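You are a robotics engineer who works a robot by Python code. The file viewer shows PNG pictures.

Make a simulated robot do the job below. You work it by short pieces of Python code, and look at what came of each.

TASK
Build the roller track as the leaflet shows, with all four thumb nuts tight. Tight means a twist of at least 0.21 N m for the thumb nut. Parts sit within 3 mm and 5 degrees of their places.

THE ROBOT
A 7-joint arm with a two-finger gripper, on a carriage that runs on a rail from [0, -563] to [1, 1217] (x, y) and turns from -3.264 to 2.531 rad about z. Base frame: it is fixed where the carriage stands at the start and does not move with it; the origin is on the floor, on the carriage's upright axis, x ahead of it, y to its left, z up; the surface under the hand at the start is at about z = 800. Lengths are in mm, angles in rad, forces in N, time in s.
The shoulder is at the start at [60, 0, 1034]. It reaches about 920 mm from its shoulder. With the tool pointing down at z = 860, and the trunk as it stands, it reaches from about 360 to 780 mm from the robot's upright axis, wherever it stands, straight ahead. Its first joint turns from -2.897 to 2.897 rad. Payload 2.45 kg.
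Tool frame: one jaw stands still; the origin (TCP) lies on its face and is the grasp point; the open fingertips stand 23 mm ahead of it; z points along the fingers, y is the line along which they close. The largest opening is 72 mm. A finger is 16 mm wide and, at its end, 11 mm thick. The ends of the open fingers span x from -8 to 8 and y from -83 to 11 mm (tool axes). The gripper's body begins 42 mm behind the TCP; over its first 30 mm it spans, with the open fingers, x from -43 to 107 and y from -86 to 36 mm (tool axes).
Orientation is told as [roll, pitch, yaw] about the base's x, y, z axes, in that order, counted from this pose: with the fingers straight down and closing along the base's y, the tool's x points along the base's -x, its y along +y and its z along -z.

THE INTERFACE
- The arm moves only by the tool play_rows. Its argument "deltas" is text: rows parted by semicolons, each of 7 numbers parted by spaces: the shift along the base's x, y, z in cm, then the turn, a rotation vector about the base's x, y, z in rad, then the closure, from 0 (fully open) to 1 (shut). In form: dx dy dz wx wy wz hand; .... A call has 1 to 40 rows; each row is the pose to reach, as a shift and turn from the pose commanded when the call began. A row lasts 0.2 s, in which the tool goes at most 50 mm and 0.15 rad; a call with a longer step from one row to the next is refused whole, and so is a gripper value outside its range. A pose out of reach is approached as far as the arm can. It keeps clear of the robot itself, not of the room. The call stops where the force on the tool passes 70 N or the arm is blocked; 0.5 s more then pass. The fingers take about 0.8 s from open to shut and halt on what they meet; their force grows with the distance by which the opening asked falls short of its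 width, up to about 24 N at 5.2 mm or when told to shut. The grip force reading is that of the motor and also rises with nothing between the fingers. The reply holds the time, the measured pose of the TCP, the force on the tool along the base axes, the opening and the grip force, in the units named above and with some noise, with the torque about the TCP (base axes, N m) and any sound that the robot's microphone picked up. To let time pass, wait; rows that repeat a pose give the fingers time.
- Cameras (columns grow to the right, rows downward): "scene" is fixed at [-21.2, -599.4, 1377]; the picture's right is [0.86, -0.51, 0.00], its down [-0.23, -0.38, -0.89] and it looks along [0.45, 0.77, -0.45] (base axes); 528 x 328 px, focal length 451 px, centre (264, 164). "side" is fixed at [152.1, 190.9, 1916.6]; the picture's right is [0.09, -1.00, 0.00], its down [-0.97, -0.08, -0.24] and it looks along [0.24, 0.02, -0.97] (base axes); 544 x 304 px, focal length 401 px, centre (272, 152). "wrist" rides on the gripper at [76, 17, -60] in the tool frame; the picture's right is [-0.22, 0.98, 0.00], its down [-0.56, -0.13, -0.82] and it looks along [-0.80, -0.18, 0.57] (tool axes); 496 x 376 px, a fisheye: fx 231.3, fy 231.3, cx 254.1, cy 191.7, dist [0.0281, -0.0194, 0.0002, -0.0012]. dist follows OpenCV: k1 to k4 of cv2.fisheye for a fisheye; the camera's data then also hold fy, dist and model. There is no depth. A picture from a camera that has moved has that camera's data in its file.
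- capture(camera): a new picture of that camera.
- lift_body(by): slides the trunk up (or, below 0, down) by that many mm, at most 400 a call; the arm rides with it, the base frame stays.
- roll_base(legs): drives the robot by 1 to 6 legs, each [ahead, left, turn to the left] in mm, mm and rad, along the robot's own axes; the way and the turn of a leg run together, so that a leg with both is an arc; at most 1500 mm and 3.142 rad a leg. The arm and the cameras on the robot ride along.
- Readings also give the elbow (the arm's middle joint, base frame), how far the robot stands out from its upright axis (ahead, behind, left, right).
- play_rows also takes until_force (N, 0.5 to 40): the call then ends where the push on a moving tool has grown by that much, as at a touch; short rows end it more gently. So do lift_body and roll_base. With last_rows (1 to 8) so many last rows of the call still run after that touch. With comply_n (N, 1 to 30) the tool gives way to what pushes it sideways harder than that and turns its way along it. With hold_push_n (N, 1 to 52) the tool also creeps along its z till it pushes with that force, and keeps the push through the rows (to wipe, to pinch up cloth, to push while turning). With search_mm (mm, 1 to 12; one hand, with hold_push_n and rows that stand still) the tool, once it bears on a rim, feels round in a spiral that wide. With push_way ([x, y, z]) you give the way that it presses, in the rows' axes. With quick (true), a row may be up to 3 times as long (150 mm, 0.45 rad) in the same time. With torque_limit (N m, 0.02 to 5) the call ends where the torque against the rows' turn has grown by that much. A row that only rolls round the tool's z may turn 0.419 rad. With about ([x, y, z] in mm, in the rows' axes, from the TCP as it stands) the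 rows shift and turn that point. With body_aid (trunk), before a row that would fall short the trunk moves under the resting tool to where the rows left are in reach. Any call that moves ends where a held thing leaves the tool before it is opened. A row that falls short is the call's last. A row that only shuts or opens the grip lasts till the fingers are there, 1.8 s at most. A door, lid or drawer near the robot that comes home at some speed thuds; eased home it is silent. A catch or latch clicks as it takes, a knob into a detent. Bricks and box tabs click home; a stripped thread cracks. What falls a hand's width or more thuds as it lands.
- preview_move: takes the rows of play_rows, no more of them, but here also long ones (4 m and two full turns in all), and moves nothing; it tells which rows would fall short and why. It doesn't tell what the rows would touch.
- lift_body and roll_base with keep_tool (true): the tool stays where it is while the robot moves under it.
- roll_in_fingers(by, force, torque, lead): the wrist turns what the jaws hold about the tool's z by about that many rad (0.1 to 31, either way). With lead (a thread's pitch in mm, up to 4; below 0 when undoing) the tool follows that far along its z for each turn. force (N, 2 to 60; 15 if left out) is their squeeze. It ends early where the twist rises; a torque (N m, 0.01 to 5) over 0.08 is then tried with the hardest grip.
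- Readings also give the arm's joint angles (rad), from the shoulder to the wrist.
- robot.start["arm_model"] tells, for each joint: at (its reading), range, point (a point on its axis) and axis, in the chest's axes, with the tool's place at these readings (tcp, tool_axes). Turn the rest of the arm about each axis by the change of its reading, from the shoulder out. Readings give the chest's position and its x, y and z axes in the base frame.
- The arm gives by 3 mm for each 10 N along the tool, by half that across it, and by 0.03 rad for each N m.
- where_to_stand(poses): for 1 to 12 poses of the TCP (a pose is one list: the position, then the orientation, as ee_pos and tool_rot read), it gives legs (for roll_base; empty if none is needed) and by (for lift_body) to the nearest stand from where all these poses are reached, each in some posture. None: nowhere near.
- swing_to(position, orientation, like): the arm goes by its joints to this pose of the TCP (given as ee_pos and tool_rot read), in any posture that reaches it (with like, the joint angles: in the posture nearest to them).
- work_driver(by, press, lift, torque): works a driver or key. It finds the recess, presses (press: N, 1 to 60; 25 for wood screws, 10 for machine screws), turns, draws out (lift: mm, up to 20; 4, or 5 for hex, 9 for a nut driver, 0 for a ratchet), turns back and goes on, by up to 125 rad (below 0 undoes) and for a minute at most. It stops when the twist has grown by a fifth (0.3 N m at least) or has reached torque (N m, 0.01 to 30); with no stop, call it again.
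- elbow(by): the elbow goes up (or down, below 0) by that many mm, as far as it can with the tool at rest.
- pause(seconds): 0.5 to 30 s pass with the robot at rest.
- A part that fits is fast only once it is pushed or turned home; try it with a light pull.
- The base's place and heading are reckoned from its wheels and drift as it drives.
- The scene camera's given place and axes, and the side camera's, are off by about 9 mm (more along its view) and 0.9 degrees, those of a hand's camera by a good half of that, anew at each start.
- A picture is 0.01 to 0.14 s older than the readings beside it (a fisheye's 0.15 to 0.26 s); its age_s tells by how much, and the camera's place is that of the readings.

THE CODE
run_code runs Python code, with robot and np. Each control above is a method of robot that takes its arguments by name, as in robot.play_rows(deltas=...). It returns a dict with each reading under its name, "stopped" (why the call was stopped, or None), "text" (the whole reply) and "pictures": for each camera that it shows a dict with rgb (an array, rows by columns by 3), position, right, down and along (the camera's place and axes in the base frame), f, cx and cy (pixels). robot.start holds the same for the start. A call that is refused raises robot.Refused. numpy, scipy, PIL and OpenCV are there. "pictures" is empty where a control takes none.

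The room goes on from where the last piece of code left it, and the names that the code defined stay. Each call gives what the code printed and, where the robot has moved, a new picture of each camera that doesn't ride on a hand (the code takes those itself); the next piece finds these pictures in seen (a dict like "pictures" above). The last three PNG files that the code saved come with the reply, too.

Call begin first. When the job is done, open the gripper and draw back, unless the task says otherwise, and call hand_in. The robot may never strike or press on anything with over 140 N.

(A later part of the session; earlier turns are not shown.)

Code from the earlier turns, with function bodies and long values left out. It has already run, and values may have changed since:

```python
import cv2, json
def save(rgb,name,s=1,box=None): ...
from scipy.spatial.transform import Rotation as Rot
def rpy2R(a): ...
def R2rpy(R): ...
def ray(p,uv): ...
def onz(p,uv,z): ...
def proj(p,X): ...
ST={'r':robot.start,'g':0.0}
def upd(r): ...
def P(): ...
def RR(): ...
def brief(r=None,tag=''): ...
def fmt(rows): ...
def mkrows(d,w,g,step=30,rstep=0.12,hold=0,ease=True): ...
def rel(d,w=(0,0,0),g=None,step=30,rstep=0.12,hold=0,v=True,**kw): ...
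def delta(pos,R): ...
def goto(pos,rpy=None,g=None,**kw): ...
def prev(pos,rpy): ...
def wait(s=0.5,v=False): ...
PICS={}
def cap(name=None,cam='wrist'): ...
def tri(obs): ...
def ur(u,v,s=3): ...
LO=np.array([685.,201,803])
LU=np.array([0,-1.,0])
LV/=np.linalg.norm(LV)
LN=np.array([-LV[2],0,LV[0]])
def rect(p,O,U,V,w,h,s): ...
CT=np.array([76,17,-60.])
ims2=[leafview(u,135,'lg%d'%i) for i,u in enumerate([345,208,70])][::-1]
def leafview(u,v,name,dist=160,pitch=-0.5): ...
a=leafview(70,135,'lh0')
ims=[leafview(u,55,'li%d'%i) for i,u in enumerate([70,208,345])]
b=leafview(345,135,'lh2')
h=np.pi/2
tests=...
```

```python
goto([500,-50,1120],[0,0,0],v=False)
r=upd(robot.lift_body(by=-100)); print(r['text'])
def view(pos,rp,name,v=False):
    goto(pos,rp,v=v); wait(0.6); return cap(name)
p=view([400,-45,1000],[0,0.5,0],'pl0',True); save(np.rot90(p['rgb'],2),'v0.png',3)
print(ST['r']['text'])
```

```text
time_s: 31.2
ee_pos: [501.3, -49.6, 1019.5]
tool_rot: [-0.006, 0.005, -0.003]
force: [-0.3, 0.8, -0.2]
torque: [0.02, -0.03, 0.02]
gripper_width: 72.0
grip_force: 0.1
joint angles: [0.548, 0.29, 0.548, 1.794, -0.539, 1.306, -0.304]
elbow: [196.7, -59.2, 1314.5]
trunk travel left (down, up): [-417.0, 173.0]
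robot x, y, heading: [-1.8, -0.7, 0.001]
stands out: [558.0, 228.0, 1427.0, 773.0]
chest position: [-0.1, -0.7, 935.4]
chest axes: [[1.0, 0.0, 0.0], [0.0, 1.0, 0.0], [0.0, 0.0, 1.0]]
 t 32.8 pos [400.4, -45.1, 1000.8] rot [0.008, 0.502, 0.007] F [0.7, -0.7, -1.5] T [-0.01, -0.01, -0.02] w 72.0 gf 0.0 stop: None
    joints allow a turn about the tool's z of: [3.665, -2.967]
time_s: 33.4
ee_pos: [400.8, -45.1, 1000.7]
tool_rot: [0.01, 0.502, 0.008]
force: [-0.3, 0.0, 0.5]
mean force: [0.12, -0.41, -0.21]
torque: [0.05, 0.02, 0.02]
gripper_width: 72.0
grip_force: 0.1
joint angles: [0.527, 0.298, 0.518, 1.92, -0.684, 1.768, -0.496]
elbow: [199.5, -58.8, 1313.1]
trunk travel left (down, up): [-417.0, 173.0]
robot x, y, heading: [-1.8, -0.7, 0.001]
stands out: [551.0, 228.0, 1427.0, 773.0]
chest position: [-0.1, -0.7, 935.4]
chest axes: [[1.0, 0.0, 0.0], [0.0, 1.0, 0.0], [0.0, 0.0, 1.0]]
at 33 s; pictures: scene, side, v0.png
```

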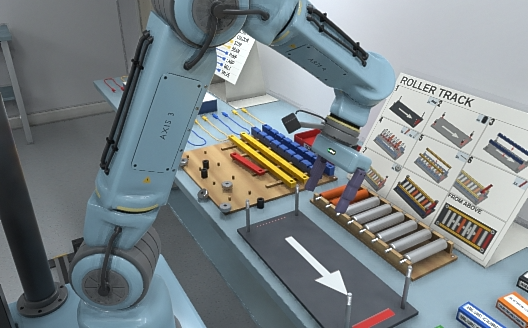

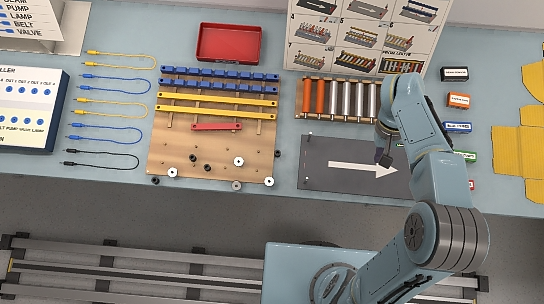

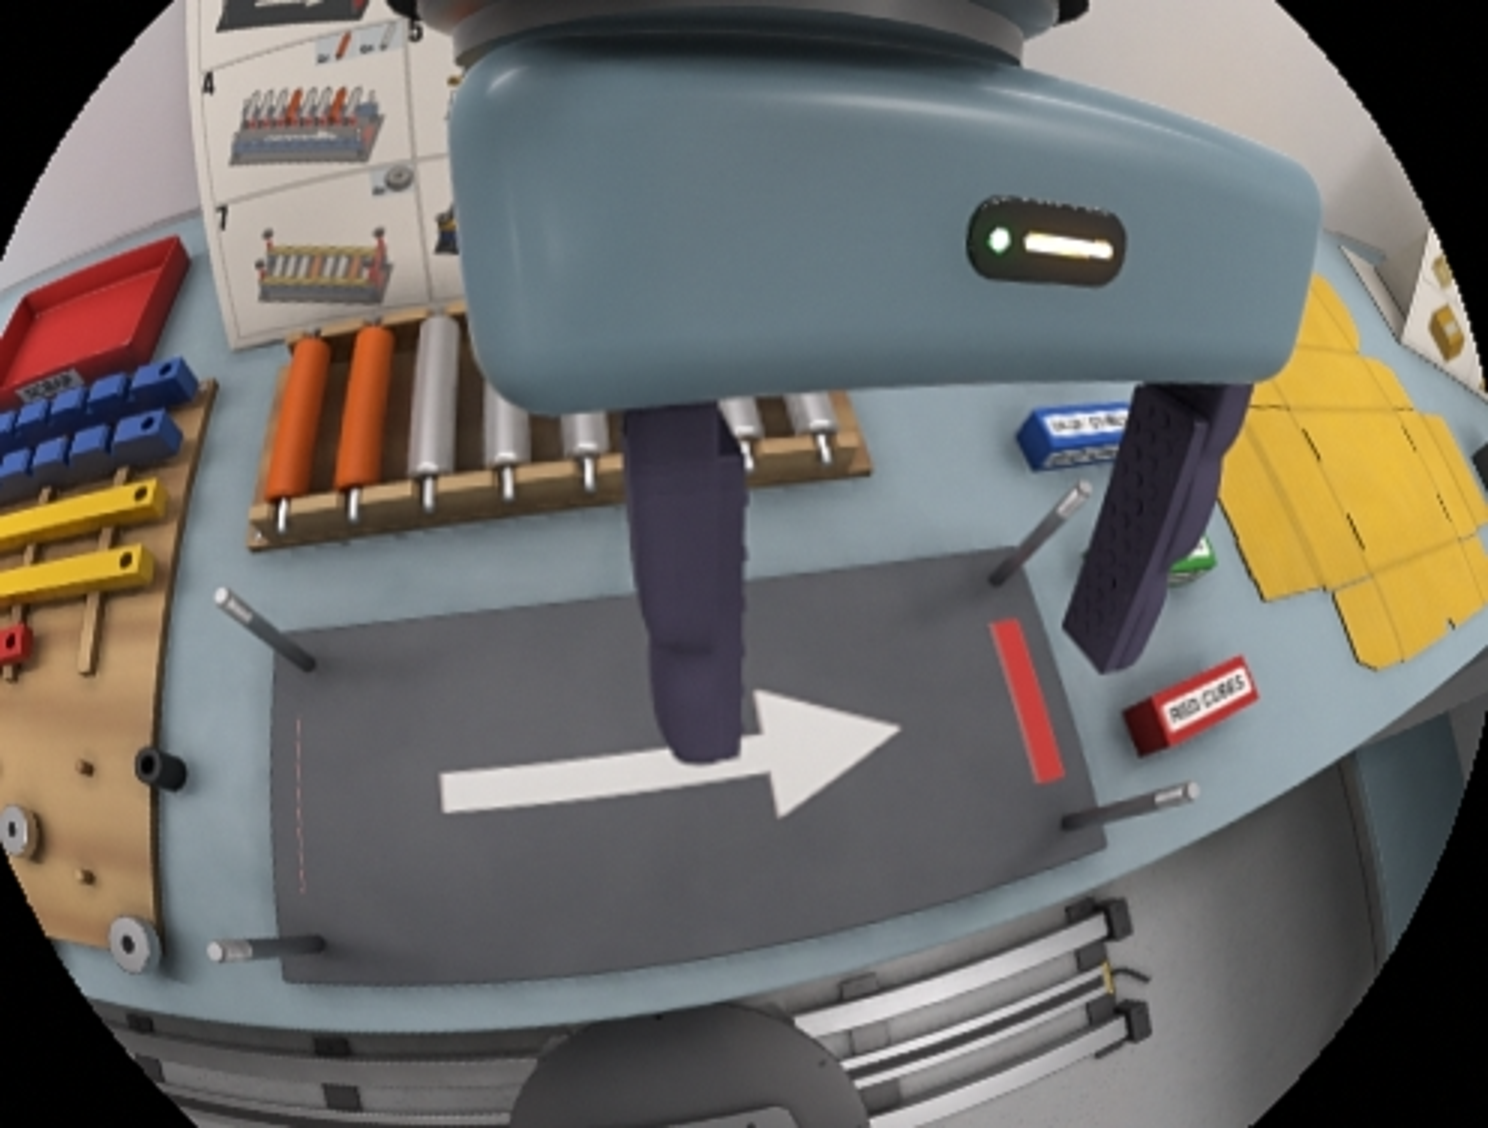

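```python
A=[]
for i in range(8):
    r=wait(0.5); p=cap()
    R=RR()
    A.append(list(r['ee_pos'])+list(np.array(r['tool_rot'])*1000)+list(p['position'])+list(R.T@(p['position']-P()))+list(R.T@p['along']*1000)+list(R.T@p['right']*1000))
A=np.array(A); print(A); print(A.std(0))
print(r.keys()); print(robot.capture(camera='wrist').keys())
print(p['position'].tolist(),p['right'].tolist())
```

```text
[[ 400.8   -45.1  1000.7    10.    502.      8.    360.7   -27.8  1088.8    77.42   18.2   -57.82 -800.13 -178.34  572.83 -217.13  976.12    0.66]
 [ 400.8   -45.1  1000.7    10.    502.      8.    360.7   -27.8  1088.8    77.42   18.2   -57.82 -800.22 -178.34  572.78 -217.13  976.12    0.66]
 [ 400.8   -45.1  1000.7    10.    502.      8.    360.7   -27.8  1088.8    77.42   18.2   -57.82 -800.22 -178.34  572.78 -217.13  976.12    0.66]
 [ 400.8   -45.1  1000.6    10.    502.      8.    360.7   -27.8  1088.8    77.47   18.2   -57.91 -800.22 -178.34  572.78 -217.13  976.12    0.66]
 [ 400.8   -45.1  1000.6    10.    502.      8.    360.7   -27.8  1088.8    77.47   18.2   -57.91 -800.22 -178.34  572.78 -217.13  976.12    0.66]
 [ 400.8   -45.1  1000.6    10.    502.      8.    360.7   -27.8  1088.8    77.47   18.2   -57.91 -800.22 -178.34  572.78 -217.13  976.12    0.66]
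 [ 400.8   -45.1  1000.6    10.    502.      8.    360.7   -27.8  1088.8    77.47   18.2   -57.91 -800.22 -178.34  572.78 -217.13  976.12    0.66]
 [ 400.8   -45.1  1000.6    10.    502.      8.    360.7   -27.8  1088.8    77.47   18.2   -57.91 -800.22 -178.34  572.78 -217.13  976.12    0.66]]
[0.   0.   0.05 0.   0.   0.   0.   0.   0.   0.02 0.   0.04 0.03 0.   0.02 0.   0.   0.  ]
dict_keys(['stopped', 'text', 'time_s', 'ee_pos', 'tool_rot', 'force', 'mean force', 'torque', 'gripper_width', 'grip_force', 'joint angles', 'elbow', 'trunk travel left (down, up)', 'robot x, y, heading', 'stands out', 'chest position', 'chest axes', 'pictures'])
dict_keys(['stopped', 'text', 'taken', 'pictures'])
[360.7, -27.8, 1088.8] [0.1869, 0.9776, -0.0965]
at 37 s; pictures: scene, side
```

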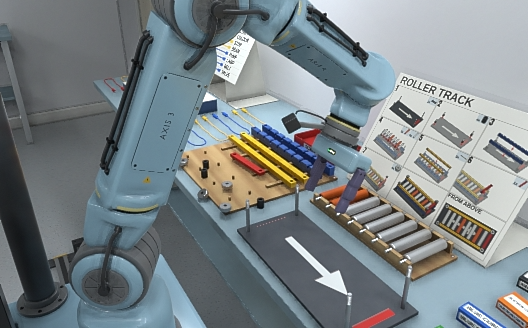

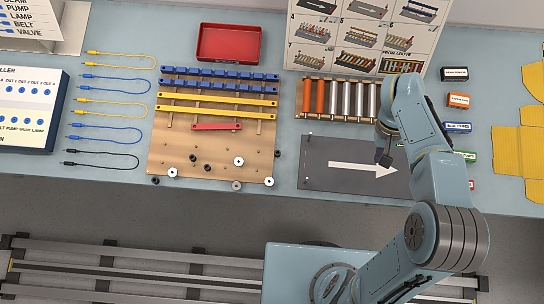

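```python
for k,p in PICS.items():
    R=p['R']; print(k,p['tcp'],R.T@(p['position']-p['tcp']),R.T@p['along']*1000,R.T@p['right']*1000)
views=[([400,-45,930],[0,0.5,0]),([380,-45,930],[0,0.5,0.7]),([380,-45,930],[0,0.5,h]),([400,-100,930],[0,0.0,h]),([400,-45,930],[0,0.3,2.3]),([400,-45,930],[0,0.3,1.0]),([420,-45,930],[0,0.0,0]),
([400,-45,930],[0,0.5,-0.7]),([400,-45,930],[0,0.5,-h]),([400,0,930],[0,0.0,-h]),([400,-45,950],[0,0.2,-2.2])]
for v in views: print(v,end=' '); prev(*v)
```

```text
leaf1 [ 560.5   -1.3 1130.3] [ 78.42  17.82 -60.12] [-799.37 -177.35  574.14] [-216.51  976.3     0.09]
lf0 [ 771.9  115.  1079.1] [ 77.87  18.32 -59.75] [-799.74 -178.83  573.1 ] [-217.47  976.09    1.08]
lf1 [ 771.7  -24.5 1077.5] [ 76.42  16.21 -60.86] [-799.07 -178.93  573.97] [-218.09  975.98    0.57]
lf2 [ 772.5 -159.7 1079.1] [ 77.66  16.41 -61.6 ] [-798.02 -178.93  575.42] [-218.29  975.88    0.71]
lg0 [ 725.4 -162.7 1004.4] [ 77.23  17.53 -59.18] [-799.53 -178.75  573.5 ] [-217.05  976.14    1.73]
lg1 [ 725.6  -22.5 1006.7] [ 77.94  17.61 -60.35] [-799.11 -179.56  573.81] [-217.78  975.91    1.95]
lg2 [ 724.6  114.3 1004.2] [ 77.49  16.34 -60.08] [-800.8  -177.36  572.16] [-217.39  976.04   -1.59]
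lh0 [716.  114.1 985.3] [ 76.99  16.92 -60.84] [-799.37 -176.85  574.19] [-216.53  976.3    -0.85]
li0 [674.6 113.7 919.7] [ 77.18  18.34 -59.48] [-798.66 -175.62  575.51] [-215.98  976.4    -1.66]
li1 [674.8 -24.  918.2] [ 78.71  18.04 -60.71] [-799.75 -180.12  572.7 ] [-218.96  975.73    1.07]
li2 [ 673.8 -160.5  919.1] [ 77.74  16.85 -58.81] [-799.87 -175.14  574.07] [-215.01  976.55   -1.5 ]
lh2 [ 716.7 -163.1  985. ] [ 79.29  18.77 -59.3 ] [-799.14 -179.86  573.62] [-218.64  975.84    1.25]
pl0 [ 400.8  -45.1 1000.7] [ 77.47  18.2  -57.91] [-800.04 -178.34  572.88] [-217.04  976.12    0.71]
([400, -45, 930], [0, 0.5, 0]) every row is in reach
([380, -45, 930], [0, 0.5, 0.7]) every row is in reach
([380, -45, 930], [0, 0.5, 1.5707963267948966]) every row is in reach
([400, -100, 930], [0, 0.0, 1.5707963267948966]) every row is in reach
([400, -45, 930], [0, 0.3, 2.3]) every row is in reach
([400, -45, 930], [0, 0.3, 1.0]) every row is in reach
([420, -45, 930], [0, 0.0, 0]) every row is in reach
([400, -45, 930], [0, 0.5, -0.7]) every row is in reach
([400, -45, 930], [0, 0.5, -1.5707963267948966]) every row is in reach
([400, 0, 930], [0, 0.0, -1.5707963267948966]) every row is in reach
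([400, -45, 950], [0, 0.2, -2.2]) every row is in reach
at 37 s; pictures: scene, side
```

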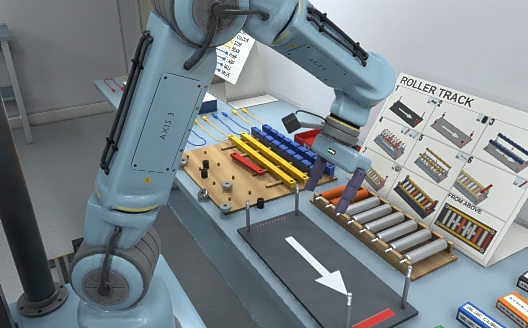

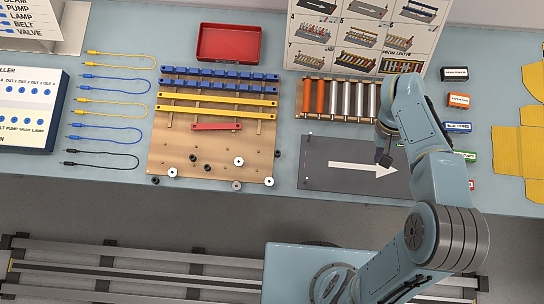

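```python
views=[([390,-45,940],[0,0.5,0]),([380,-45,940],[0,0.5,0.7]),([390,-45,940],[0,0.5,h]),([400,-110,940],[0,0.0,h]),([410,-45,945],[0,0.3,2.3]),([400,-80,980],[0,0.2,1.0]),([410,-45,940],[0,0.0,0]),
([390,-45,940],[0,0.5,-0.7]),([400,-45,940],[0,0.5,-h]),([400,0,940],[0,0.0,-h]),([410,-45,950],[0,0.2,-2.2]),([400,-45,1000],[0,0.3,-1.0])]
for i,v in enumerate(views):
    view(v[0],v[1],'cal%d'%i); PICS['cal%d'%i]['r']=ST['r']; print(P(),ST['r']['joint angles'],ST['r']['chest position'])
def sheet(ims,n):
    ims=list(ims)
    while len(ims)%n: ims.append(np.zeros_like(ims[0]))
    return np.vstack([np.hstack(ims[i:i+n]) for i in range(0,len(ims),n)])
save(sheet([np.rot90(PICS['cal%d'%i]['rgb'],2) for i in range(12)],4),'cal.png')
```

```text
[389.3 -44.7 937.3] [0.504, 0.363, 0.492, 2.051, -0.618, 1.52, -0.34] [-0.1, -0.7, 935.4]
[381.8 -43.9 941.5] [0.482, 0.307, 0.611, 2.145, -0.878, 1.457, -0.716] [-0.1, -0.7, 935.1]
[389.1 -46.  940.1] [0.485, 0.19, 0.682, 2.318, -1.084, 1.117, -1.127] [-0.1, -0.7, 935.1]
[ 399.8 -111.5  939.6] [0.92, 0.202, 0.684, 2.213, -0.422, 0.902, -1.927] [-0.1, -0.7, 935.1]
[409.  -43.5 944.2] [0.737, 0.108, 0.771, 2.334, -0.731, 0.705, -2.016] [-0.1, -0.7, 935.1]
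[401.7 -80.4 980.5] [0.74, 0.148, 0.668, 2.128, -0.648, 1.189, -1.216] [-0.1, -0.7, 935.2]
[409.5 -45.6 940.1] [0.627, 0.176, 0.553, 2.224, -0.363, 0.901, -0.225] [-0.1, -0.7, 935.2]
[389.7 -42.7 941. ] [0.642, 0.337, 0.483, 2.079, -0.304, 1.421, 0.087] [-0.1, -0.7, 935.6]
[399.4 -46.1 939.5] [0.66, 0.232, 0.328, 2.218, 0.201, 1.096, 0.597] [-0.1, -0.7, 935.6]
[399.8  -0.  939.5] [0.29, 0.133, 0.314, 2.26, -0.29, 0.874, 1.405] [-0.1, -0.7, 935.6]
[410.7 -44.3 951.4] [0.407, 0.113, 0.199, 2.255, 0.028, 0.827, 1.593] [-0.1, -0.7, 935.6]
[400.2 -45.6 999.1] [0.506, 0.145, 0.295, 2.053, -0.208, 1.384, 0.311] [-0.1, -0.7, 935.6]
at 69 s; pictures: scene, side, cal.png
```

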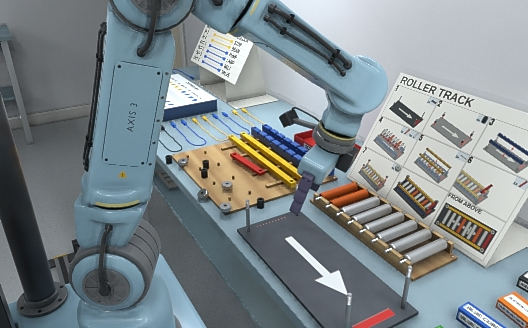

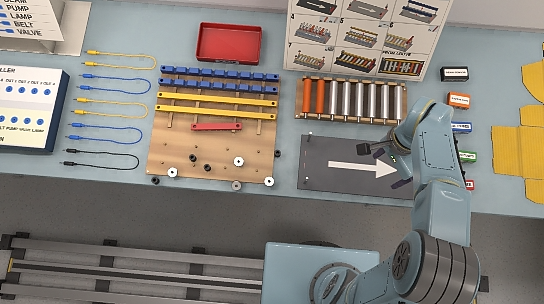

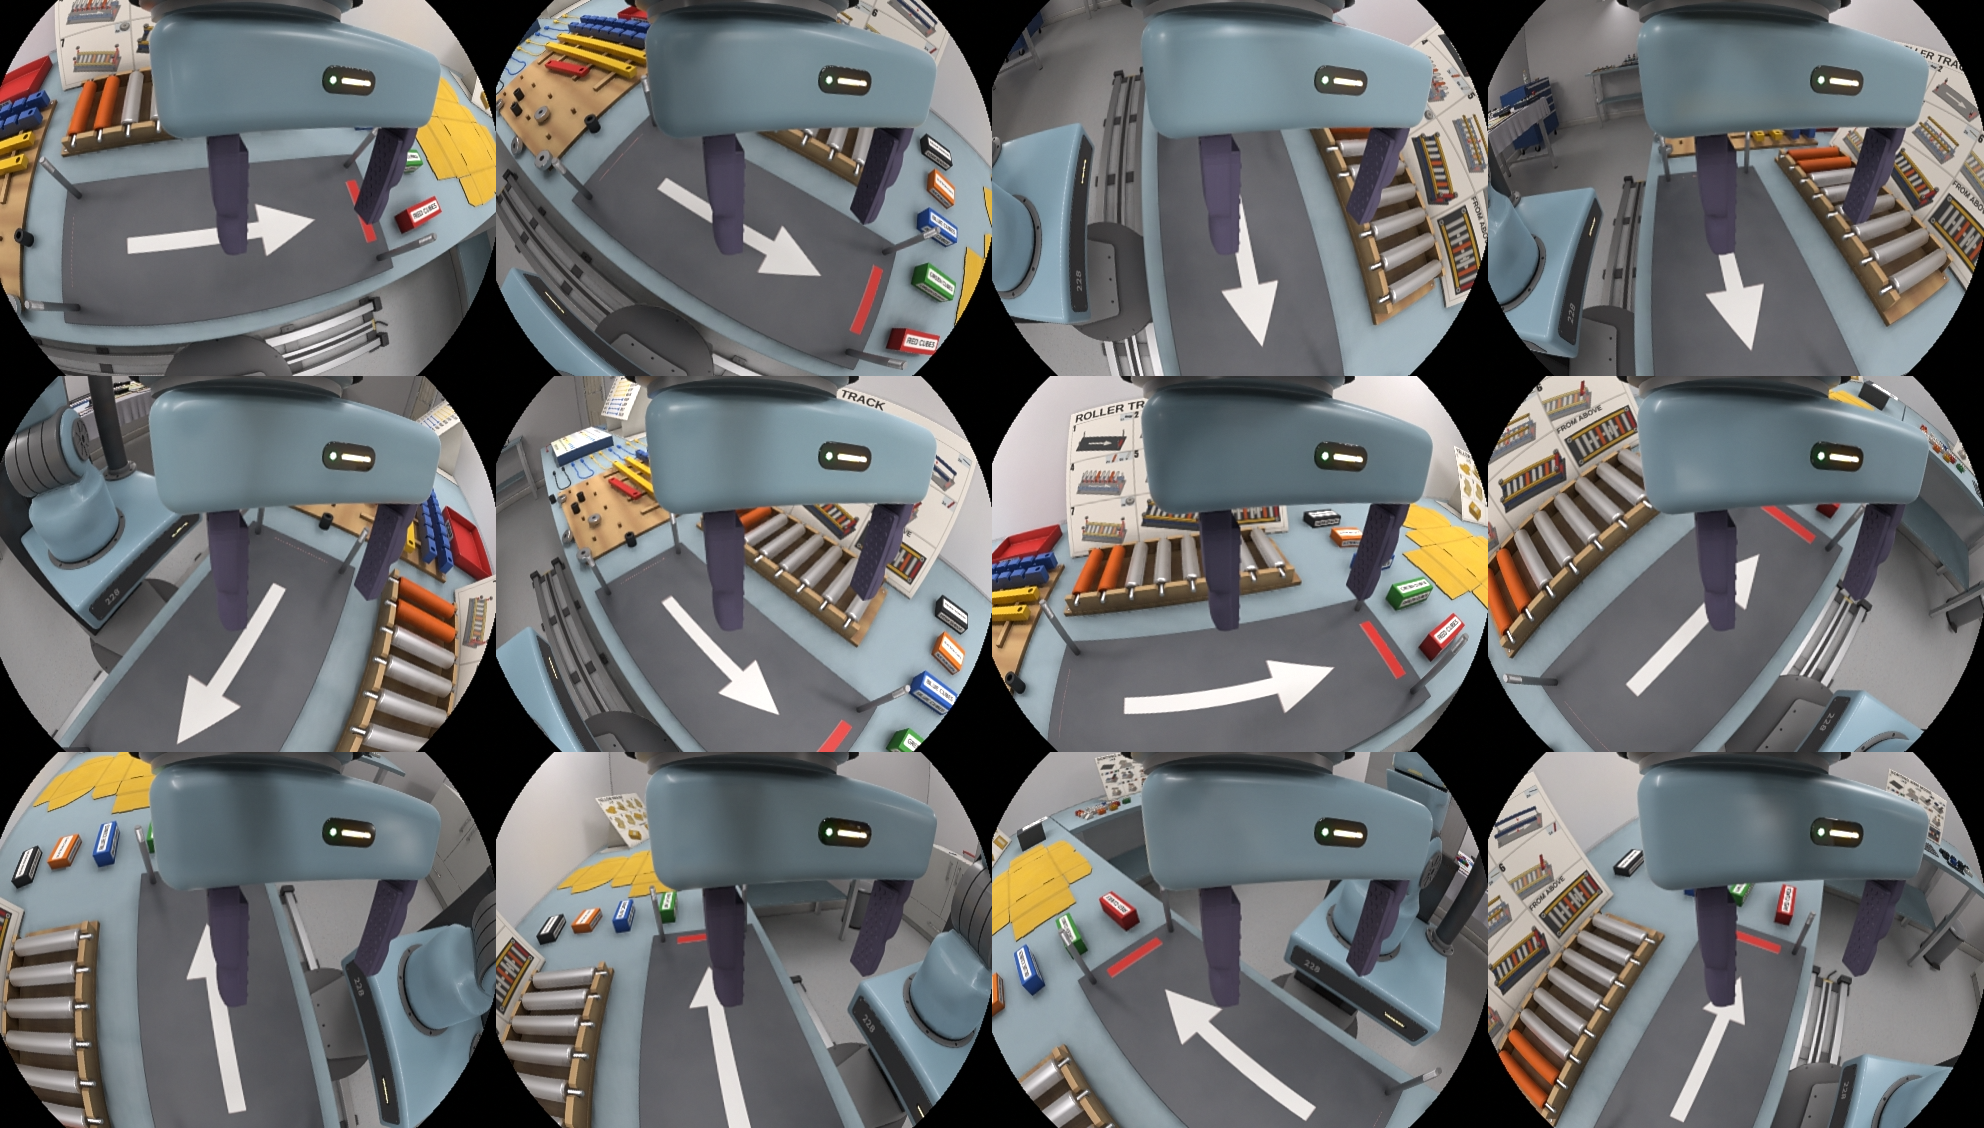

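```python
from scipy.optimize import least_squares
from scipy import ndimage as ndi
def rays(p,uv):
    uv=np.atleast_2d(np.asarray(uv,float))
    x=(uv[:,0]-p['cx'])/p['f']; y=(uv[:,1]-p['cy'])/p.get('fy',p['f'])
    if p.get('model')=='fisheye':
        td=np.hypot(x,y); k=p['dist']; t=td.copy()
        for i in range(8): t=td/(1+k[0]*t**2+k[1]*t**4+k[2]*t**6+k[3]*t**8)
        s=np.sin(t)/np.maximum(td,1e-9); d=np.stack([x*s,y*s,np.cos(t)],1)
    else:
        d=np.stack([x,y,np.ones_like(x)],1); d/=np.linalg.norm(d,axis=1)[:,None]
    return d@np.array([p['right'],p['down'],p['along']])
def onzs(p,uv,z):
    d=rays(p,uv); t=(z-p['position'][2])/d[:,2]; return p['position']+t[:,None]*d
def camR(p):
    M=np.array([p['right'],p['down'],p['along']]).T
    U,_,Vt=np.linalg.svd(M); return U@Vt
def corr(p,c):
    q=dict(p); M=camR(p)
    q['position']=p['position']+M@np.asarray(c[:3])
    M=M@Rot.from_rotvec(np.asarray(c[3:6])/1000).as_matrix()
    q['right'],q['down'],q['along']=M.T
    return q
# gripper mask
gm=np.zeros((376,496),np.uint8)
for poly in [[(380,0),(1095,0),(1325,170),(1320,300),(1290,385),(1255,395),(1225,520),(1145,670),(1105,680),(1058,632),(1130,392),(735,410),(752,460),(748,765),(670,770),(640,690),(618,415),(520,420),(470,370),(442,120),(450,50)]]:
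    cv2.fillPoly(gm,[np.array([ur(*q) for q in poly]).round().astype(np.int32)],1)
GM=cv2.dilate(gm,np.ones((5,5),np.uint8))>0
vv,uu=np.mgrid[:376,:496]; OUT=np.hypot(uu-254.1,vv-191.7)>245
pl=PICS['pl0']
arrow=np.array([onz(pl,ur(*q),806)[:2] for q in [(441,773),(760,734),(754,689),(901,728),(779,820),(770,774),(445,813)]])
stripe=np.array([onz(pl,ur(*q),806)[:2] for q in [(990,624),(1015,619),(1064,777),(1038,783)]])
print(arrow,stripe)
def edgepts(p,poly,z,chan,rng=4,ds=3.0,minc=25):
    # returns uv and index of polygon edge; chan is bright inside
    out=[];idx=[]; n=len(poly)
    area=np.sum(poly[:,0]*np.roll(poly[:,1],-1)-poly[:,1]*np.roll(poly[:,0],-1))
    for i in range(n):
        a,b=poly[i],poly[(i+1)%n]; L=np.linalg.norm(b-a); t=(b-a)/L; no=np.array([t[1],-t[0]])*np.sign(area)
        for s in np.arange(3,L-2.9,ds):
            X=np.r_[a+t*s,z]; u=proj(p,X); tu=proj(p,X+np.r_[t,0]*.1)-u; tu/=np.linalg.norm(tu); nu=np.array([tu[1],-tu[0]])
            if nu@(proj(p,X+np.r_[no,0]*.1)-u)<0: nu=-nu
            ss=np.arange(-rng-2,rng+2.01,0.25); Q=u+ss[:,None]*nu
            if Q[:,0].min()<1 or Q[:,1].min()<1 or Q[:,0].max()>chan.shape[1]-2 or Q[:,1].max()>chan.shape[0]-2: continue
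            qi=Q.round().astype(int)
            if p.get('model')=='fisheye' and (GM[qi[:,1],qi[:,0]].any() or OUT[qi[:,1],qi[:,0]].any()): continue
            pr=ndi.map_coordinates(chan,[Q[:,1],Q[:,0]],order=1)
            g=-np.gradient(ndi.gaussian_filter1d(pr,2))*4
            j=np.argmax(g[8:-8])+8
            if g[j]<minc*0.4: continue
            w=np.maximum(g[j-6:j+7]-g[j]*0.3,0); s0=(ss[j-6:j+7]*w).sum()/w.sum()
            out.append(u+s0*nu); idx.append(i)
    return np.array(out).reshape(-1,2),np.array(idx,int)
def chans(p):
    f=p['rgb'].astype(float)
    return f.mean(2), f[...,0]
def poly_res(p,uv,idx,poly,z):
    if len(uv)==0: return np.zeros(0)
    X=onzs(p,uv,z); a=poly[idx]; b=poly[(idx+1)%len(poly)]; t=b-a; t/=np.linalg.norm(t,axis=1)[:,None]
    n=np.stack([t[:,1],-t[:,0]],1); d=((X[:,:2]-a)*n).sum(1)
    Y=X.copy(); Y[:,:2]-=d[:,None]*n
    Y2=Y.copy(); Y2[:,:2]+=t*0.5
    u=proj(p,Y); tu=proj(p,Y2)-u; tu/=np.linalg.norm(tu,axis=1)[:,None]
    return np.abs((uv-u)[:,0]*tu[:,1]-(uv-u)[:,1]*tu[:,0])*np.sign(d)
names=['cal%d'%i for i in range(12)]+['pl0']
def calib(getp,x0,rngs=(9,7,4,3)):
    x=x0.copy()
    for rng in rngs:
        obs=[]
        for k in names:
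            q=corr(getp(k),x[:6]); g,r=chans(q)
            obs.append((edgepts(q,x[7:21].reshape(7,2),x[6],g,rng,minc=50),edgepts(q,x[21:29].reshape(4,2),x[6],r,min(rng,5))))
        def f(x,split=False):
            out=[]
            for k,(oa,os_) in zip(names,obs):
                q=corr(getp(k),x[:6])
                out.append(np.r_[poly_res(q,*oa,x[7:21].reshape(7,2),x[6]),poly_res(q,*os_,x[21:29].reshape(4,2),x[6])])
            return out if split else np.concatenate(out)
        s=least_squares(f,x,loss='soft_l1',f_scale=0.7); x=s.x
        print(rng,x[:7],'rms',np.sqrt(np.mean(f(x)**2)))
    print([round(float(np.sqrt(np.mean(o**2))),2) for o in f(x,True)])
    return x,obs
x0=np.r_[np.zeros(6),806,arrow.ravel(),stripe.ravel()]
xa,obsA=calib(lambda k:PICS[k],x0)
print(xa[7:].reshape(-1,2))
```

```text
[[ 412.89   52.85]
 [ 410.89  -80.53]
 [ 430.46  -81.98]
 [ 401.59 -141.77]
 [ 374.17  -80.9 ]
 [ 393.57  -81.18]
 [ 396.16   52.63]] [[ 440.49 -200.6 ]
 [ 440.49 -215.23]
 [ 360.77 -215.01]
 [ 361.86 -200.41]]
9 [  1.51   7.18  -6.84  -5.21   1.05  -0.3  810.84] rms 0.48528267259208774
7 [  1.84   6.97  -7.17  -5.87   0.1   -0.85 810.18] rms 0.4925721732826395
4 [  1.8    6.96  -7.13  -5.86   0.21  -0.81 810.21] rms 0.49179782035497543
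3 [  1.79   6.95  -7.12  -5.87   0.23  -0.82 810.2 ] rms 0.4911769886746399
[0.82, 0.15, 0.61, 1.2, 0.2, 0.28, 0.19, 0.78, 0.19, 0.57, 0.35, 0.47, 0.12]
[[ 418.74   56.28]
 [ 416.9   -80.62]
 [ 437.05  -80.93]
 [ 407.72 -142.92]
 [ 380.1   -80.11]
 [ 400.3   -80.36]
 [ 402.21   56.57]
 [ 447.41 -202.13]
 [ 447.49 -218.89]
 [ 366.3  -217.56]
 [ 366.19 -200.97]]
at 69 s; pictures: none, as the robot has not moved
```

```python
allp=[p for p in PICS.values()]
CT=np.mean([p['R'].T@(p['position']-p['tcp']) for p in allp],0)
CR=Rot.from_matrix([p['R'].T@camR(p) for p in allp]).mean().as_matrix()
print(CT,CR, np.std([p['R'].T@(p['position']-p['tcp']) for p in allp],0))
def fromtcp(p,a=1.0):
    q=dict(p); M=p['R']@CR; pos=p['tcp']+p['R']@CT
    M0=camR(p); M=Rot.from_rotvec(a*Rot.from_matrix(M@M0.T).as_rotvec()).as_matrix()@M0
    q['position']=p['position']*(1-a)+a*pos; q['right'],q['down'],q['along']=M.T
    return q
xb,_=calib(lambda k:fromtcp(PICS[k]),xa,(5,3))
xc,_=calib(lambda k:fromtcp(PICS[k],0.5),xa,(5,3))
for k in names:
    p=PICS[k]; print(k,(fromtcp(p)['position']-p['position']), p['tcp']-(p['position']-camR(p)@CR.T@CT))
```

```text
[ 77.14  17.4  -59.51] [[-0.22 -0.56 -0.8 ]
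 [ 0.98 -0.12 -0.18]
 [ 0.   -0.82  0.57]] [1.13 1.07 0.92]
5 [  1.23   4.33  -7.69 -15.34   2.81   0.48 807.81] rms 0.5106522614542268
3 [  1.23   4.29  -7.66 -15.44   3.03   0.06 807.82] rms 0.5111510158535002
[0.29, 0.77, 0.58, 0.47, 0.74, 0.32, 0.36, 0.45, 0.42, 0.43, 0.81, 0.18, 0.24]
5 [  1.4    5.55  -7.13 -10.69   1.98  -0.17 809.07] rms 0.343189990294219
3 [  1.42   5.54  -7.14 -10.73   1.95  -0.29 809.08] rms 0.343136732635241
[0.58, 0.33, 0.15, 0.85, 0.44, 0.15, 0.22, 0.36, 0.31, 0.29, 0.24, 0.2, 0.14]
cal0 [ 1.16 -0.01  1.  ] [ 1.39 -0.03  1.1 ]
cal1 [2.08 0.61 0.65] [2.04 0.58 0.63]
cal2 [ 2.5  -2.32  0.73] [ 2.31 -2.36  0.67]
cal3 [ 0.51 -1.26  0.76] [ 0.64 -1.18  0.9 ]
cal4 [ 0.89 -1.08  0.16] [ 0.91 -1.17  0.09]
cal5 [ 0.54 -1.05  0.23] [ 0.52 -1.05  0.21]
cal6 [ 0.73 -0.74  0.92] [ 0.83 -0.62  1.01]
cal7 [0.58 1.94 0.37] [0.5  2.07 0.29]
cal8 [1.25 0.01 1.09] [ 1.2  -0.04  1.12]
cal9 [ 0.68  1.13 -0.13] [ 0.61  1.3  -0.32]
cal10 [3.09 0.67 0.55] [3.15 0.86 0.4 ]
cal11 [1.   0.06 0.41] [ 1.09 -0.05  0.52]
pl0 [ 1.06 -0.81  1.23] [ 0.97 -0.8   1.19]
at 69 s; pictures: none, as the robot has not moved
```

```python
view([410,-45,930],[0,0.2,0],'t0')
steps=[(0,0,0),(1,0,0),(1,0,0),(-2,0,0),(0,1,0),(0,1,0),(0,-2,0),(0,0,-1),(0,0,-1),(0,0,2),(20,0,0),(-20,0,0),(0,40,0),(0,-40,0),(0,0,30),(0,0,-30),(0,0,0)]
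cum=np.zeros(3); TT=[]
for i,s in enumerate(steps):
    rel(s,v=False); wait(0.6); cum=cum+s; p=cap('t%d'%(i+1)); p['r']=ST['r']; TT.append((cum.copy(),p))
    print(cum,'ee',p['tcp']-cum,np.array(ST['r']['tool_rot'])*1000,'cam',p['position']-camR(p)@CR.T@CT-cum,R2rpy(camR(p)@CR.T)*1000,ST['r']['chest position'])
```

```text
[0. 0. 0.] ee [409.5 -46.8 931.1] [  0. 203.   2.] cam [409.09 -45.91 929.36] [ -0.22 201.54   1.54] [-0.6, 0.4, 934.6]
[1. 0. 0.] ee [408.7 -45.6 931. ] [  1. 203.   2.] cam [408.69 -47.1  929.97] [  0.44 204.25   1.2 ] [-0.6, 0.4, 934.6]
[2. 0. 0.] ee [410.6 -45.9 929.8] [  0. 205.   2.] cam [408.99 -46.94 928.75] [ -0.82 203.39   3.31] [-0.6, 0.4, 934.6]
[0. 0. 0.] ee [409.3 -46.5 931. ] [  0. 203.   2.] cam [408.18 -45.86 930.07] [ -0.94 203.05   1.43] [-0.6, 0.4, 934.6]
[0. 1. 0.] ee [410.1 -45.1 929.5] [  0. 205.   2.] cam [410.09 -45.98 929.6 ] [ -0.97 204.27   1.28] [-0.6, 0.4, 934.6]
[0. 2. 0.] ee [410.3 -45.  930.2] [  0. 203.   2.] cam [408.94 -46.09 929.35] [ -0.51 203.39   0.7 ] [-0.6, 0.4, 934.6]
[0. 0. 0.] ee [410.1 -45.2 931. ] [  1. 203.   2.] cam [409.79 -45.31 929.48] [ -1.13 204.56   2.46] [-0.6, 0.4, 934.6]
[ 0.  0. -1.] ee [409.7 -46.3 930. ] [  0. 203.   2.] cam [409.08 -45.32 929.94] [ -0.36 203.45   3.18] [-0.6, 0.4, 934.6]
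[ 0.  0. -2.] ee [409.8 -45.6 930.6] [  0. 203.   2.] cam [409.67 -45.93 928.53] [  0.76 203.27   1.95] [-0.6, 0.4, 934.6]
[0. 0. 0.] ee [407.9 -46.  929.8] [  0. 203.   2.] cam [409.19 -45.6  930.31] [ -2.71 202.99   0.98] [-0.6, 0.4, 934.6]
[20.  0.  0.] ee [410.3 -45.7 929.3] [  0. 203.   2.] cam [409.05 -46.15 928.58] [ -1.28 204.65   0.35] [-0.6, 0.4, 934.6]
[0. 0. 0.] ee [409.8 -45.6 927.9] [  0. 203.   2.] cam [410.68 -45.81 927.64] [ -0.52 201.86   1.87] [-0.6, 0.4, 934.6]
[ 0. 40.  0.] ee [410.9 -46.3 929.9] [  1. 203.   2.] cam [409.89 -45.54 929.96] [ -0.73 201.56   1.61] [-0.6, 0.4, 934.6]
[0. 0. 0.] ee [409.4 -45.2 932.3] [  0. 203.   2.] cam [409.31 -45.42 930.55] [  0.19 201.59   2.68] [-0.6, 0.4, 934.6]
[ 0.  0. 30.] ee [411.  -45.  929.9] [  0. 203.   2.] cam [410.65 -45.54 929.41] [ -0.45 202.42   2.93] [-0.6, 0.4, 934.6]
[0. 0. 0.] ee [409.4 -44.3 929.2] [  1. 203.   2.] cam [410.17 -45.33 927.85] [ -0.49 203.25   1.51] [0.4, -0.5, 934.2]
[0. 0. 0.] ee [409.4 -44.3 929.3] [  0. 203.   2.] cam [410.17 -45.33 927.95] [ -0.57 203.27   1.57] [0.4, -0.5, 934.2]
at 91 s; pictures: scene, side
```

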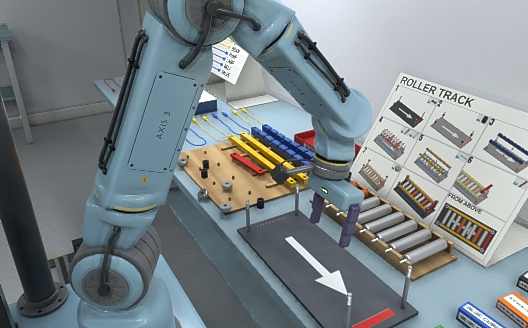

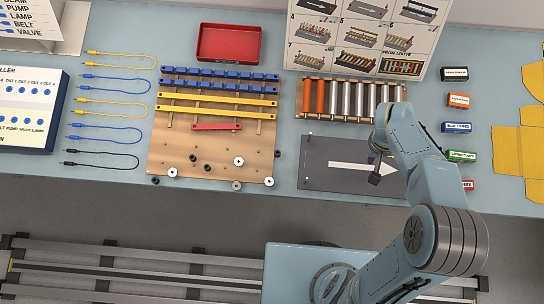

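```python
ZP=xc[6]; ARW=xc[7:21].reshape(7,2); STR=xc[21:29].reshape(4,2); CC=xc[:6].copy()
q=corr(fromtcp(PICS['pl0'],.5),CC)
PLT=np.array([onz(q,ur(*u),ZP)[:2] for u in [(274,634),(1018,547),(1105,846),(283,980)]]); print(PLT)
def obsall(q,rng=4):
    g,r=chans(q)
    return [edgepts(q,ARW,ZP,g,rng,minc=50),edgepts(q,STR,ZP,r,rng),edgepts(q,PLT,ZP,-q['rgb'][...,2].astype(float),rng,ds=5,minc=30)]
def pnp(q0,prior=(2,6)):
    c=np.zeros(6)
    for rng in (4,2):
        ob=obsall(corr(q0,c),rng)
        def f(c):
            q=corr(q0,c); return np.r_[np.concatenate([poly_res(q,*o,pg,ZP) for o,pg in zip(ob,[ARW,STR,PLT])]),0.3*c[:3]/prior[0],0.3*c[3:]/prior[1]]
        s=least_squares(f,c,loss='soft_l1',f_scale=0.3); c=s.x
    return corr(q0,c),np.median(np.abs(s.fun))
# joint bundle with free per-view poses
def tcp_of(q):
    # tool pose from corrected camera pose
    M=camR(q)@Rot.from_rotvec(CC[3:]/1000).as_matrix().T
    pos=q['position']-M@CC[:3]; R=M@CR.T
    return pos-R@CT,R
def basep(p):
    q=fromtcp(p,0.5); q2=fromtcp(p,0.8)
    for k in ('right','down','along'): q[k]=q2[k]
    return q
Q={k:corr(basep(PICS[k]),CC) for k in names+['t1']}
for it in range(4):
    obs={k:obsall(Q[k],4 if it<2 else 2) for k in Q}
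    ks=list(Q)
    def f(x):
        out=[]; pg=[x[:14].reshape(7,2),x[14:22].reshape(4,2),x[22:30].reshape(4,2)]
        for i,k in enumerate(ks):
            c=x[30+6*i:36+6*i]; q=corr(Q[k],c)
            out+= [poly_res(q,*o,g,ZP) for o,g in zip(obs[k],pg)]+[0.3*c[:3]/1.5,0.3*c[3:]/4]
        return np.concatenate(out)
    s=least_squares(f,np.r_[ARW.ravel(),STR.ravel(),PLT.ravel(),np.zeros(6*len(ks))],loss='soft_l1',f_scale=0.3,max_nfev=8); x=s.x
    ARW,STR,PLT=x[:14].reshape(7,2),x[14:22].reshape(4,2),x[22:30].reshape(4,2)
    for i,k in enumerate(ks): Q[k]=corr(Q[k],x[30+6*i:36+6*i])
    print(np.median(np.abs(s.fun)))
print(ARW,STR,PLT)
for k in ks:
    t,R=tcp_of(Q[k]); print(k,t-PICS[k]['tcp'],t-(PICS[k]['position']-camR(PICS[k])@CR.T@CT),Rot.from_matrix(R@PICS[k]['R'].T).as_rotvec()*1000)
for cum,p in TT:
    q,e=pnp(corr(basep(p),CC)); t,R=tcp_of(q); print(cum,t-cum,R2rpy(R)*1000,round(e,2))
```

```text
[[ 492.16  139.96]
 [ 486.83 -235.9 ]
 [ 328.22 -230.17]
 [ 332.76  140.67]]
0.10264188233803045
0.08412142095267837
0.07753261622944878
0.07688263523908424
[[ 419.6    58.95]
 [ 417.6   -78.83]
 [ 437.99  -79.09]
 [ 408.36 -141.11]
 [ 380.64  -78.31]
 [ 400.94  -78.65]
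 [ 402.9    59.16]] [[ 447.98 -199.52]
 [ 448.08 -216.08]
 [ 367.02 -214.83]
 [ 367.08 -198.4 ]] [[ 493.73  142.37]
 [ 487.22 -230.42]
 [ 326.5  -227.81]
 [ 331.17  143.73]]
cal0 [-0.64  1.31 -0.09] [0.75 1.27 1.01] [ 6.4  -1.78  0.89]
cal1 [-1.53  0.47 -1.4 ] [ 0.51  1.06 -0.77] [ 5.52 -4.48  2.97]
cal2 [-1.59  2.87 -0.58] [0.72 0.5  0.09] [ 2.37 -2.63 -0.66]
cal3 [-0.92  3.18  0.3 ] [-0.28  2.    1.2 ] [1.78 3.37 2.01]
cal4 [0.75 2.67 1.2 ] [1.65 1.5  1.29] [ 0.59  5.71 -0.26]
cal5 [-1.54  1.37 -1.04] [-1.03  0.32 -0.83] [10.11 -8.19  0.3 ]
cal6 [-1.44  1.44 -0.09] [-0.61  0.83  0.91] [ 9.45 -5.37  2.55]
cal7 [-0.51 -1.26 -0.34] [-0.    0.82 -0.05] [11.28  1.61 -1.35]
cal8 [ 0.81 -0.45 -0.76] [ 2.01 -0.5   0.36] [13.89  9.33 -3.05]
cal9 [ 0.06 -0.01  1.83] [0.67 1.29 1.51] [12.61  3.49  0.36]
cal10 [-0.75 -1.13 -1.04] [ 2.4  -0.27 -0.64] [10.39 10.43 -4.69]
cal11 [ 0.27 -0.96  1.09] [ 1.36 -1.01  1.61] [15.82  5.15  0.09]
pl0 [-0.61  0.52 -1.05] [ 0.36 -0.28  0.14] [10.53 -1.47  0.17]
t1 [-0.12  1.74 -1.67] [0.28 0.86 0.07] [ 8.41 -4.65  1.59]
[0. 0. 0.] [409.4  -45.06 929.43] [  8.59 198.5    5.32] 0.07
[1. 0. 0.] [409.23 -45.55 929.39] [  8.56 198.25   5.28] 0.07
[2. 0. 0.] [409.6  -45.12 929.43] [  8.33 198.45   4.83] 0.06
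[0. 0. 0.] [409.34 -45.   929.41] [  8.34 198.21   5.2 ] 0.07
[0. 1. 0.] [409.87 -45.14 929.4 ] [  8.45 198.42   5.1 ] 0.07
[0. 2. 0.] [409.48 -44.77 929.42] [  8.49 198.32   5.27] 0.07
[0. 0. 0.] [409.85 -44.16 929.4 ] [  8.5  198.39   5.1 ] 0.07
[ 0.  0. -1.] [409.31 -44.97 929.34] [  8.29 197.93   4.98] 0.08
[ 0.  0. -2.] [409.31 -44.94 929.31] [  8.13 197.87   5.03] 0.07
[0. 0. 0.] [409.27 -44.95 928.91] [  8.24 197.85   5.05] 0.07
[20.  0.  0.] [410.45 -45.46 929.71] [  8.23 200.48   3.32] 0.08
[0. 0. 0.] [410.5  -45.04 928.48] [  8.05 197.99   4.78] 0.06
[ 0. 40.  0.] [410.33 -43.53 930.29] [  7.86 200.21   5.14] 0.08
[0. 0. 0.] [409.56 -43.98 930.34] [  8.62 198.45   5.37] 0.07
[ 0.  0. 30.] [409.91 -44.56 929.98] [  9.72 198.62   5.5 ] 0.07
[0. 0. 0.] [409.54 -43.92 928.48] [  8.43 198.15   5.01] 0.07
[0. 0. 0.] [409.56 -43.97 928.6 ] [  8.17 198.07   4.92] 0.07
at 91 s; pictures: none, as the robot has not moved
```

```python
from scipy.sparse import lil_matrix
def model(m):
    cx,cy,th,W,L,a0,a1,a2,sw,hw,s0,s1,sW=m
    Rz=np.array([[np.cos(th),-np.sin(th)],[np.sin(th),np.cos(th)]])
    T=lambda a:np.array(a)@Rz.T+[cx,cy]
    return [T([(sw,a0),(sw,a1),(hw,a1),(0,a2),(-hw,a1),(-sw,a1),(-sw,a0)]),T([(sW,s0),(sW,s1),(-sW,s1),(-sW,s0)]),T([(W,L),(W,-L),(-W,-L),(-W,L)])]
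m0=np.array([409.6,-43,-0.015,81,186,102,-35.7,-98,8.4,28.6,-156,-172.5,40.5])
ks=names+['t1','t13','t15']
BP={k:basep(PICS[k]) for k in ks}
Q.update({k:pnp(corr(BP[k],CC))[0] for k in ['t13','t15']})
OB={k:obsall(Q[k],2) for k in ks}
def wcorr(q,c,piv):
    q=dict(q); D=Rot.from_rotvec(np.asarray(c[3:])/1000).as_matrix()
    q['position']=piv+D@(q['position']-piv)+c[:3]
    q['right'],q['down'],q['along']=(D@camR(q)).T
    return q
NG=13+6+1+3+3+1
def getq(x,i,k):
    q=corr(BP[k],x[13:19]); q['f']=q['f']*(1+x[26]/1000); q['fy']=q['f']
    q=wcorr(q,np.r_[0,0,0,x[23:26]],PICS[k]['tcp'])
    return wcorr(q,x[NG+6*i:NG+6+6*i],PICS[k]['tcp'])
def f(x):
    pg=model(x[:13]); out=[]
    for i,k in enumerate(ks):
        q=getq(x,i,k); c=x[NG+6*i:NG+6+6*i]
        out+=[(poly_res(q,*o,g,x[19])-b)/0.35 for o,g,b in zip(OB[k],pg,x[20:23])]+[c[:3]/0.5,c[3:]/1.5]
    out.append(x[23:26]/10); out.append([x[26]/3])
    return np.concatenate(out)
x=np.r_[m0,CC,ZP,0,0,0,0,0,0,0,np.zeros(6*len(ks))]
n=len(f(x)); J=lil_matrix((n,len(x)),dtype=int); J[:,:NG]=1; a=0
for i,k in enumerate(ks):
    m=sum(len(o[1]) for o in OB[k])+6; J[a:a+m,NG+6*i:NG+6+6*i]=1; a+=m
from scipy.optimize._numdiff import approx_derivative, group_columns
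def gn(f,x,J,it=10):
    gr=group_columns(J)
    for t in range(it):
        r=f(x); Jm=approx_derivative(f,x,method='2-point',abs_step=1e-4,sparsity=(J,gr)).toarray()
        w=1/(1+(r/ (3 if t>2 else 10))**2)**0.5
        dx=np.linalg.lstsq(Jm*w[:,None],-r*w,rcond=None)[0]; x=x+dx
    print('med',np.median(np.abs(f(x))),'dx',np.abs(dx).max())
    return x,np.sqrt(np.diag(np.linalg.inv((Jm*w[:,None]).T@(Jm*w[:,None]))))
x,sd=gn(f,x,J)
print('model',x[:13]); print('cc',x[13:19],sd[13:19]); print('z',x[19],sd[19],'bias',x[20:23],'tilt',x[23:26],sd[23:26],'f',x[26],sd[26])
for i,k in enumerate(ks): print(k,x[NG+6*i:NG+6+6*i])
XB=x.copy()
```

```text
med 0.23471927674428472 dx 0.012242031460212808
model [ 410.23  -45.94   -0.02   82.63  188.21  102.9   -34.51  -96.98    8.31   28.65 -156.05 -170.53   39.57]
cc [ 2.15  7.5  -8.1  -2.64 -1.82  3.29] [0.26 0.52 0.88 0.74 1.67 1.97]
z 808.9010762177898 0.9026975790238871 bias [-0.01 -0.64  1.64] tilt [ 1.98 -1.64  2.83] [0.62 0.65 5.23] f 8.473292029399984 0.822566272107014
cal0 [-0.11  0.2   0.71 -0.39 -1.43  0.31]
cal1 [-0.15 -0.58 -0.68  0.12 -1.03  0.81]
cal2 [ 0.15 -0.06 -0.04 -2.11 -0.2  -0.69]
cal3 [-0.36  0.95  0.78 -4.83  1.88  1.41]
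cal4 [ 1.5   0.72  1.2  -5.95  2.75  1.2 ]
cal5 [-0.06 -0.1  -0.4   0.7  -1.09 -1.65]
cal6 [-0.67 -0.07 -0.29  0.37 -1.93  1.1 ]
cal7 [-0.57 -0.61 -0.03  0.97 -0.28 -0.78]
cal8 [ 0.59 -0.29  0.06  1.32  1.44 -1.41]
cal9 [0.03 0.08 1.27 5.56 1.19 1.27]
cal10 [ 0.43 -0.53 -0.68  0.73  4.59 -2.15]
cal11 [-0.11 -0.28  0.61  0.86  0.64  0.87]
pl0 [ 0.34 -0.15 -0.51  1.    0.42 -0.18]
t1 [ 0.09  0.25 -1.07 -0.41 -2.38  0.08]
t13 [ 0.06  1.06 -0.23 -1.16 -1.37 -0.44]
t15 [-0.56 -0.07 -0.01  0.07 -0.84 -0.05]
at 91 s; pictures: none, as the robot has not moved
```

```python
NG=13+6+1+3+3+1+5
def intr(q,a):
    q=dict(q); f0=231.3
    q['f']=f0*(1+a[0]/1000); q['fy']=q['f']*(1+a[1]/1000); q['cx']=254.1+a[2]; q['cy']=191.7+a[3]; q['dist']=np.array([0.0281+a[4]/1000,-0.0194+a[5]/1000,0.0002,-0.0012])
    return q
def getq(x,i,k):
    q=intr(corr(BP[k],x[13:19]),x[26:32])
    q=wcorr(q,np.r_[0,0,0,x[23:26]],PICS[k]['tcp'])
    return wcorr(q,x[NG+6*i:NG+6+6*i],PICS[k]['tcp'])
def f(x):
    pg=model(x[:13]); out=[]
    for i,k in enumerate(ks):
        q=getq(x,i,k); c=x[NG+6*i:NG+6+6*i]
        out+=[(poly_res(q,*o,g,x[19])-b)/0.35 for o,g,b in zip(OB[k],pg,x[20:23])]+[c[:3]/0.5,c[3:]/1.5]
    out.append(x[23:26]/np.array([10,10,1])); out.append(x[26:32]/np.array([20,5,5,5,20,20]))
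    return np.concatenate(out)
x=np.r_[XB[:27],np.zeros(5),XB[27:]]
n=len(f(x)); J=lil_matrix((n,len(x)),dtype=int); J[:,:NG]=1; a=0
for i,k in enumerate(ks):
    m=sum(len(o[1]) for o in OB[k])+6; J[a:a+m,NG+6*i:NG+6+6*i]=1; a+=m
x,sd=gn(f,x,J)
print('model',x[:13]); print('cc',x[13:19],sd[13:19]); print('z',x[19],sd[19],'bias',x[20:23],'tilt',x[23:26],sd[23:26],'intr',x[26:32],sd[26:32])
for i,k in enumerate(ks): print(k,x[NG+6*i:NG+6+6*i])
XB2=x.copy()
def toolcam(p,cc,ia=None):
    q=dict(p); q['position']=CT.copy(); q['right'],q['down'],q['along']=CR.T
    q=corr(q,cc)
    return intr(q,ia) if ia is not None else q
def draw(p,segs,s=4,box=None,pts=(),rot=True):
    im=cv2.resize(np.ascontiguousarray(p['rgb']),None,fx=s,fy=s,interpolation=cv2.INTER_CUBIC)
    for q,L,col in segs:
        L=np.asarray(L,float); L=np.vstack([np.linspace(a,b,8) for a,b in zip(L[:-1],L[1:])]) if len(L)<30 else L
        u=(proj(q,L)+0.5)*s-0.5; cv2.polylines(im,[(u*16).astype(np.int32)],False,col,1,cv2.LINE_AA,4)
    if box is not None: im=im[int(box[1]*s):int(box[3]*s),int(box[0]*s):int(box[2]*s)]
    return np.rot90(im,2) if rot and p.get('model')=='fisheye' else im
fing=[[(8,0,-30),(8,0,23),(8,11,23),(8,11,10)],[(8,0,23),(-8,0,23),(-8,0,10)],[(8,-72,-30),(8,-72,23),(8,-83,23),(8,-83,10)],[(8,-72,23),(-8,-72,23),(-8,-72,-30)]]
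p=PICS['cal2']; segs=[]
for q,col in [(toolcam(p,np.zeros(6)),(255,0,0)),(toolcam(p,XB2[13:19],XB2[26:32]),(0,255,0)),(toolcam(p,CC),(255,255,0))]:
    print(q['position'])
    segs+=[(q,L,col) for L in fing]
p=dict(p); p['rgb']=(255*(p['rgb']/255.)**0.6).astype(np.uint8)
save(draw(p,segs,7,(70,100,300,260)),'f.png')
```

```text
med 0.2331866738771885 dx 0.004646069693078467
model [ 410.27  -46.12   -0.02   82.66  188.44  103.22  -34.47  -97.01    8.31   28.67 -156.39 -170.88   39.64]
cc [ 2.25  8.23 -7.13 -0.27  0.34  3.07] [0.26 0.59 0.94 1.24 1.92 1.93]
z 808.9207516531442 0.8993926436807874 bias [-0.03 -0.66  1.52] tilt [ 1.54 -1.78  0.04] [0.62 0.66 0.99] intr [ 2.83 -1.37  0.5  -0.14  2.51  1.04] [1.81 0.55 0.3  0.35 1.59 1.18]
cal0 [-0.13  0.17  0.69 -0.13 -0.75  0.75]
cal1 [-0.19 -0.6  -0.77 -0.06 -0.94  1.16]
cal2 [ 0.21 -0.13 -0.1  -1.64 -0.05 -0.7 ]
cal3 [-0.44  0.81  0.73 -3.98  2.29  1.08]
cal4 [ 1.59  0.72  1.15 -5.76  3.01  1.4 ]
cal5 [-0.01 -0.   -0.28  0.46 -1.11 -2.28]
cal6 [-0.86 -0.03 -0.22  0.36 -3.31  1.05]
cal7 [-0.67 -0.54 -0.02  1.22 -0.12 -0.57]
cal8 [ 0.5  -0.18  0.02  1.54  1.28 -1.46]
cal9 [0.08 0.05 1.21 5.32 0.86 0.78]
cal10 [ 0.46 -0.48 -0.61  0.76  4.95 -2.49]
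cal11 [-0.06 -0.46  0.58  0.54  0.58  0.93]
pl0 [ 0.52 -0.19 -0.65  0.87  0.47  0.14]
t1 [-0.    0.27 -0.99 -0.39 -2.43  0.11]
t13 [ 0.09  1.16 -0.25 -1.27 -1.52 -0.62]
t15 [-0.5  -0.05  0.07 -0.01 -1.04 -0.03]
[ 77.14  17.4  -59.51]
[ 77.74  19.84 -70.34]
[ 79.43  19.37 -68.15]
at 91 s; pictures: f.png
```

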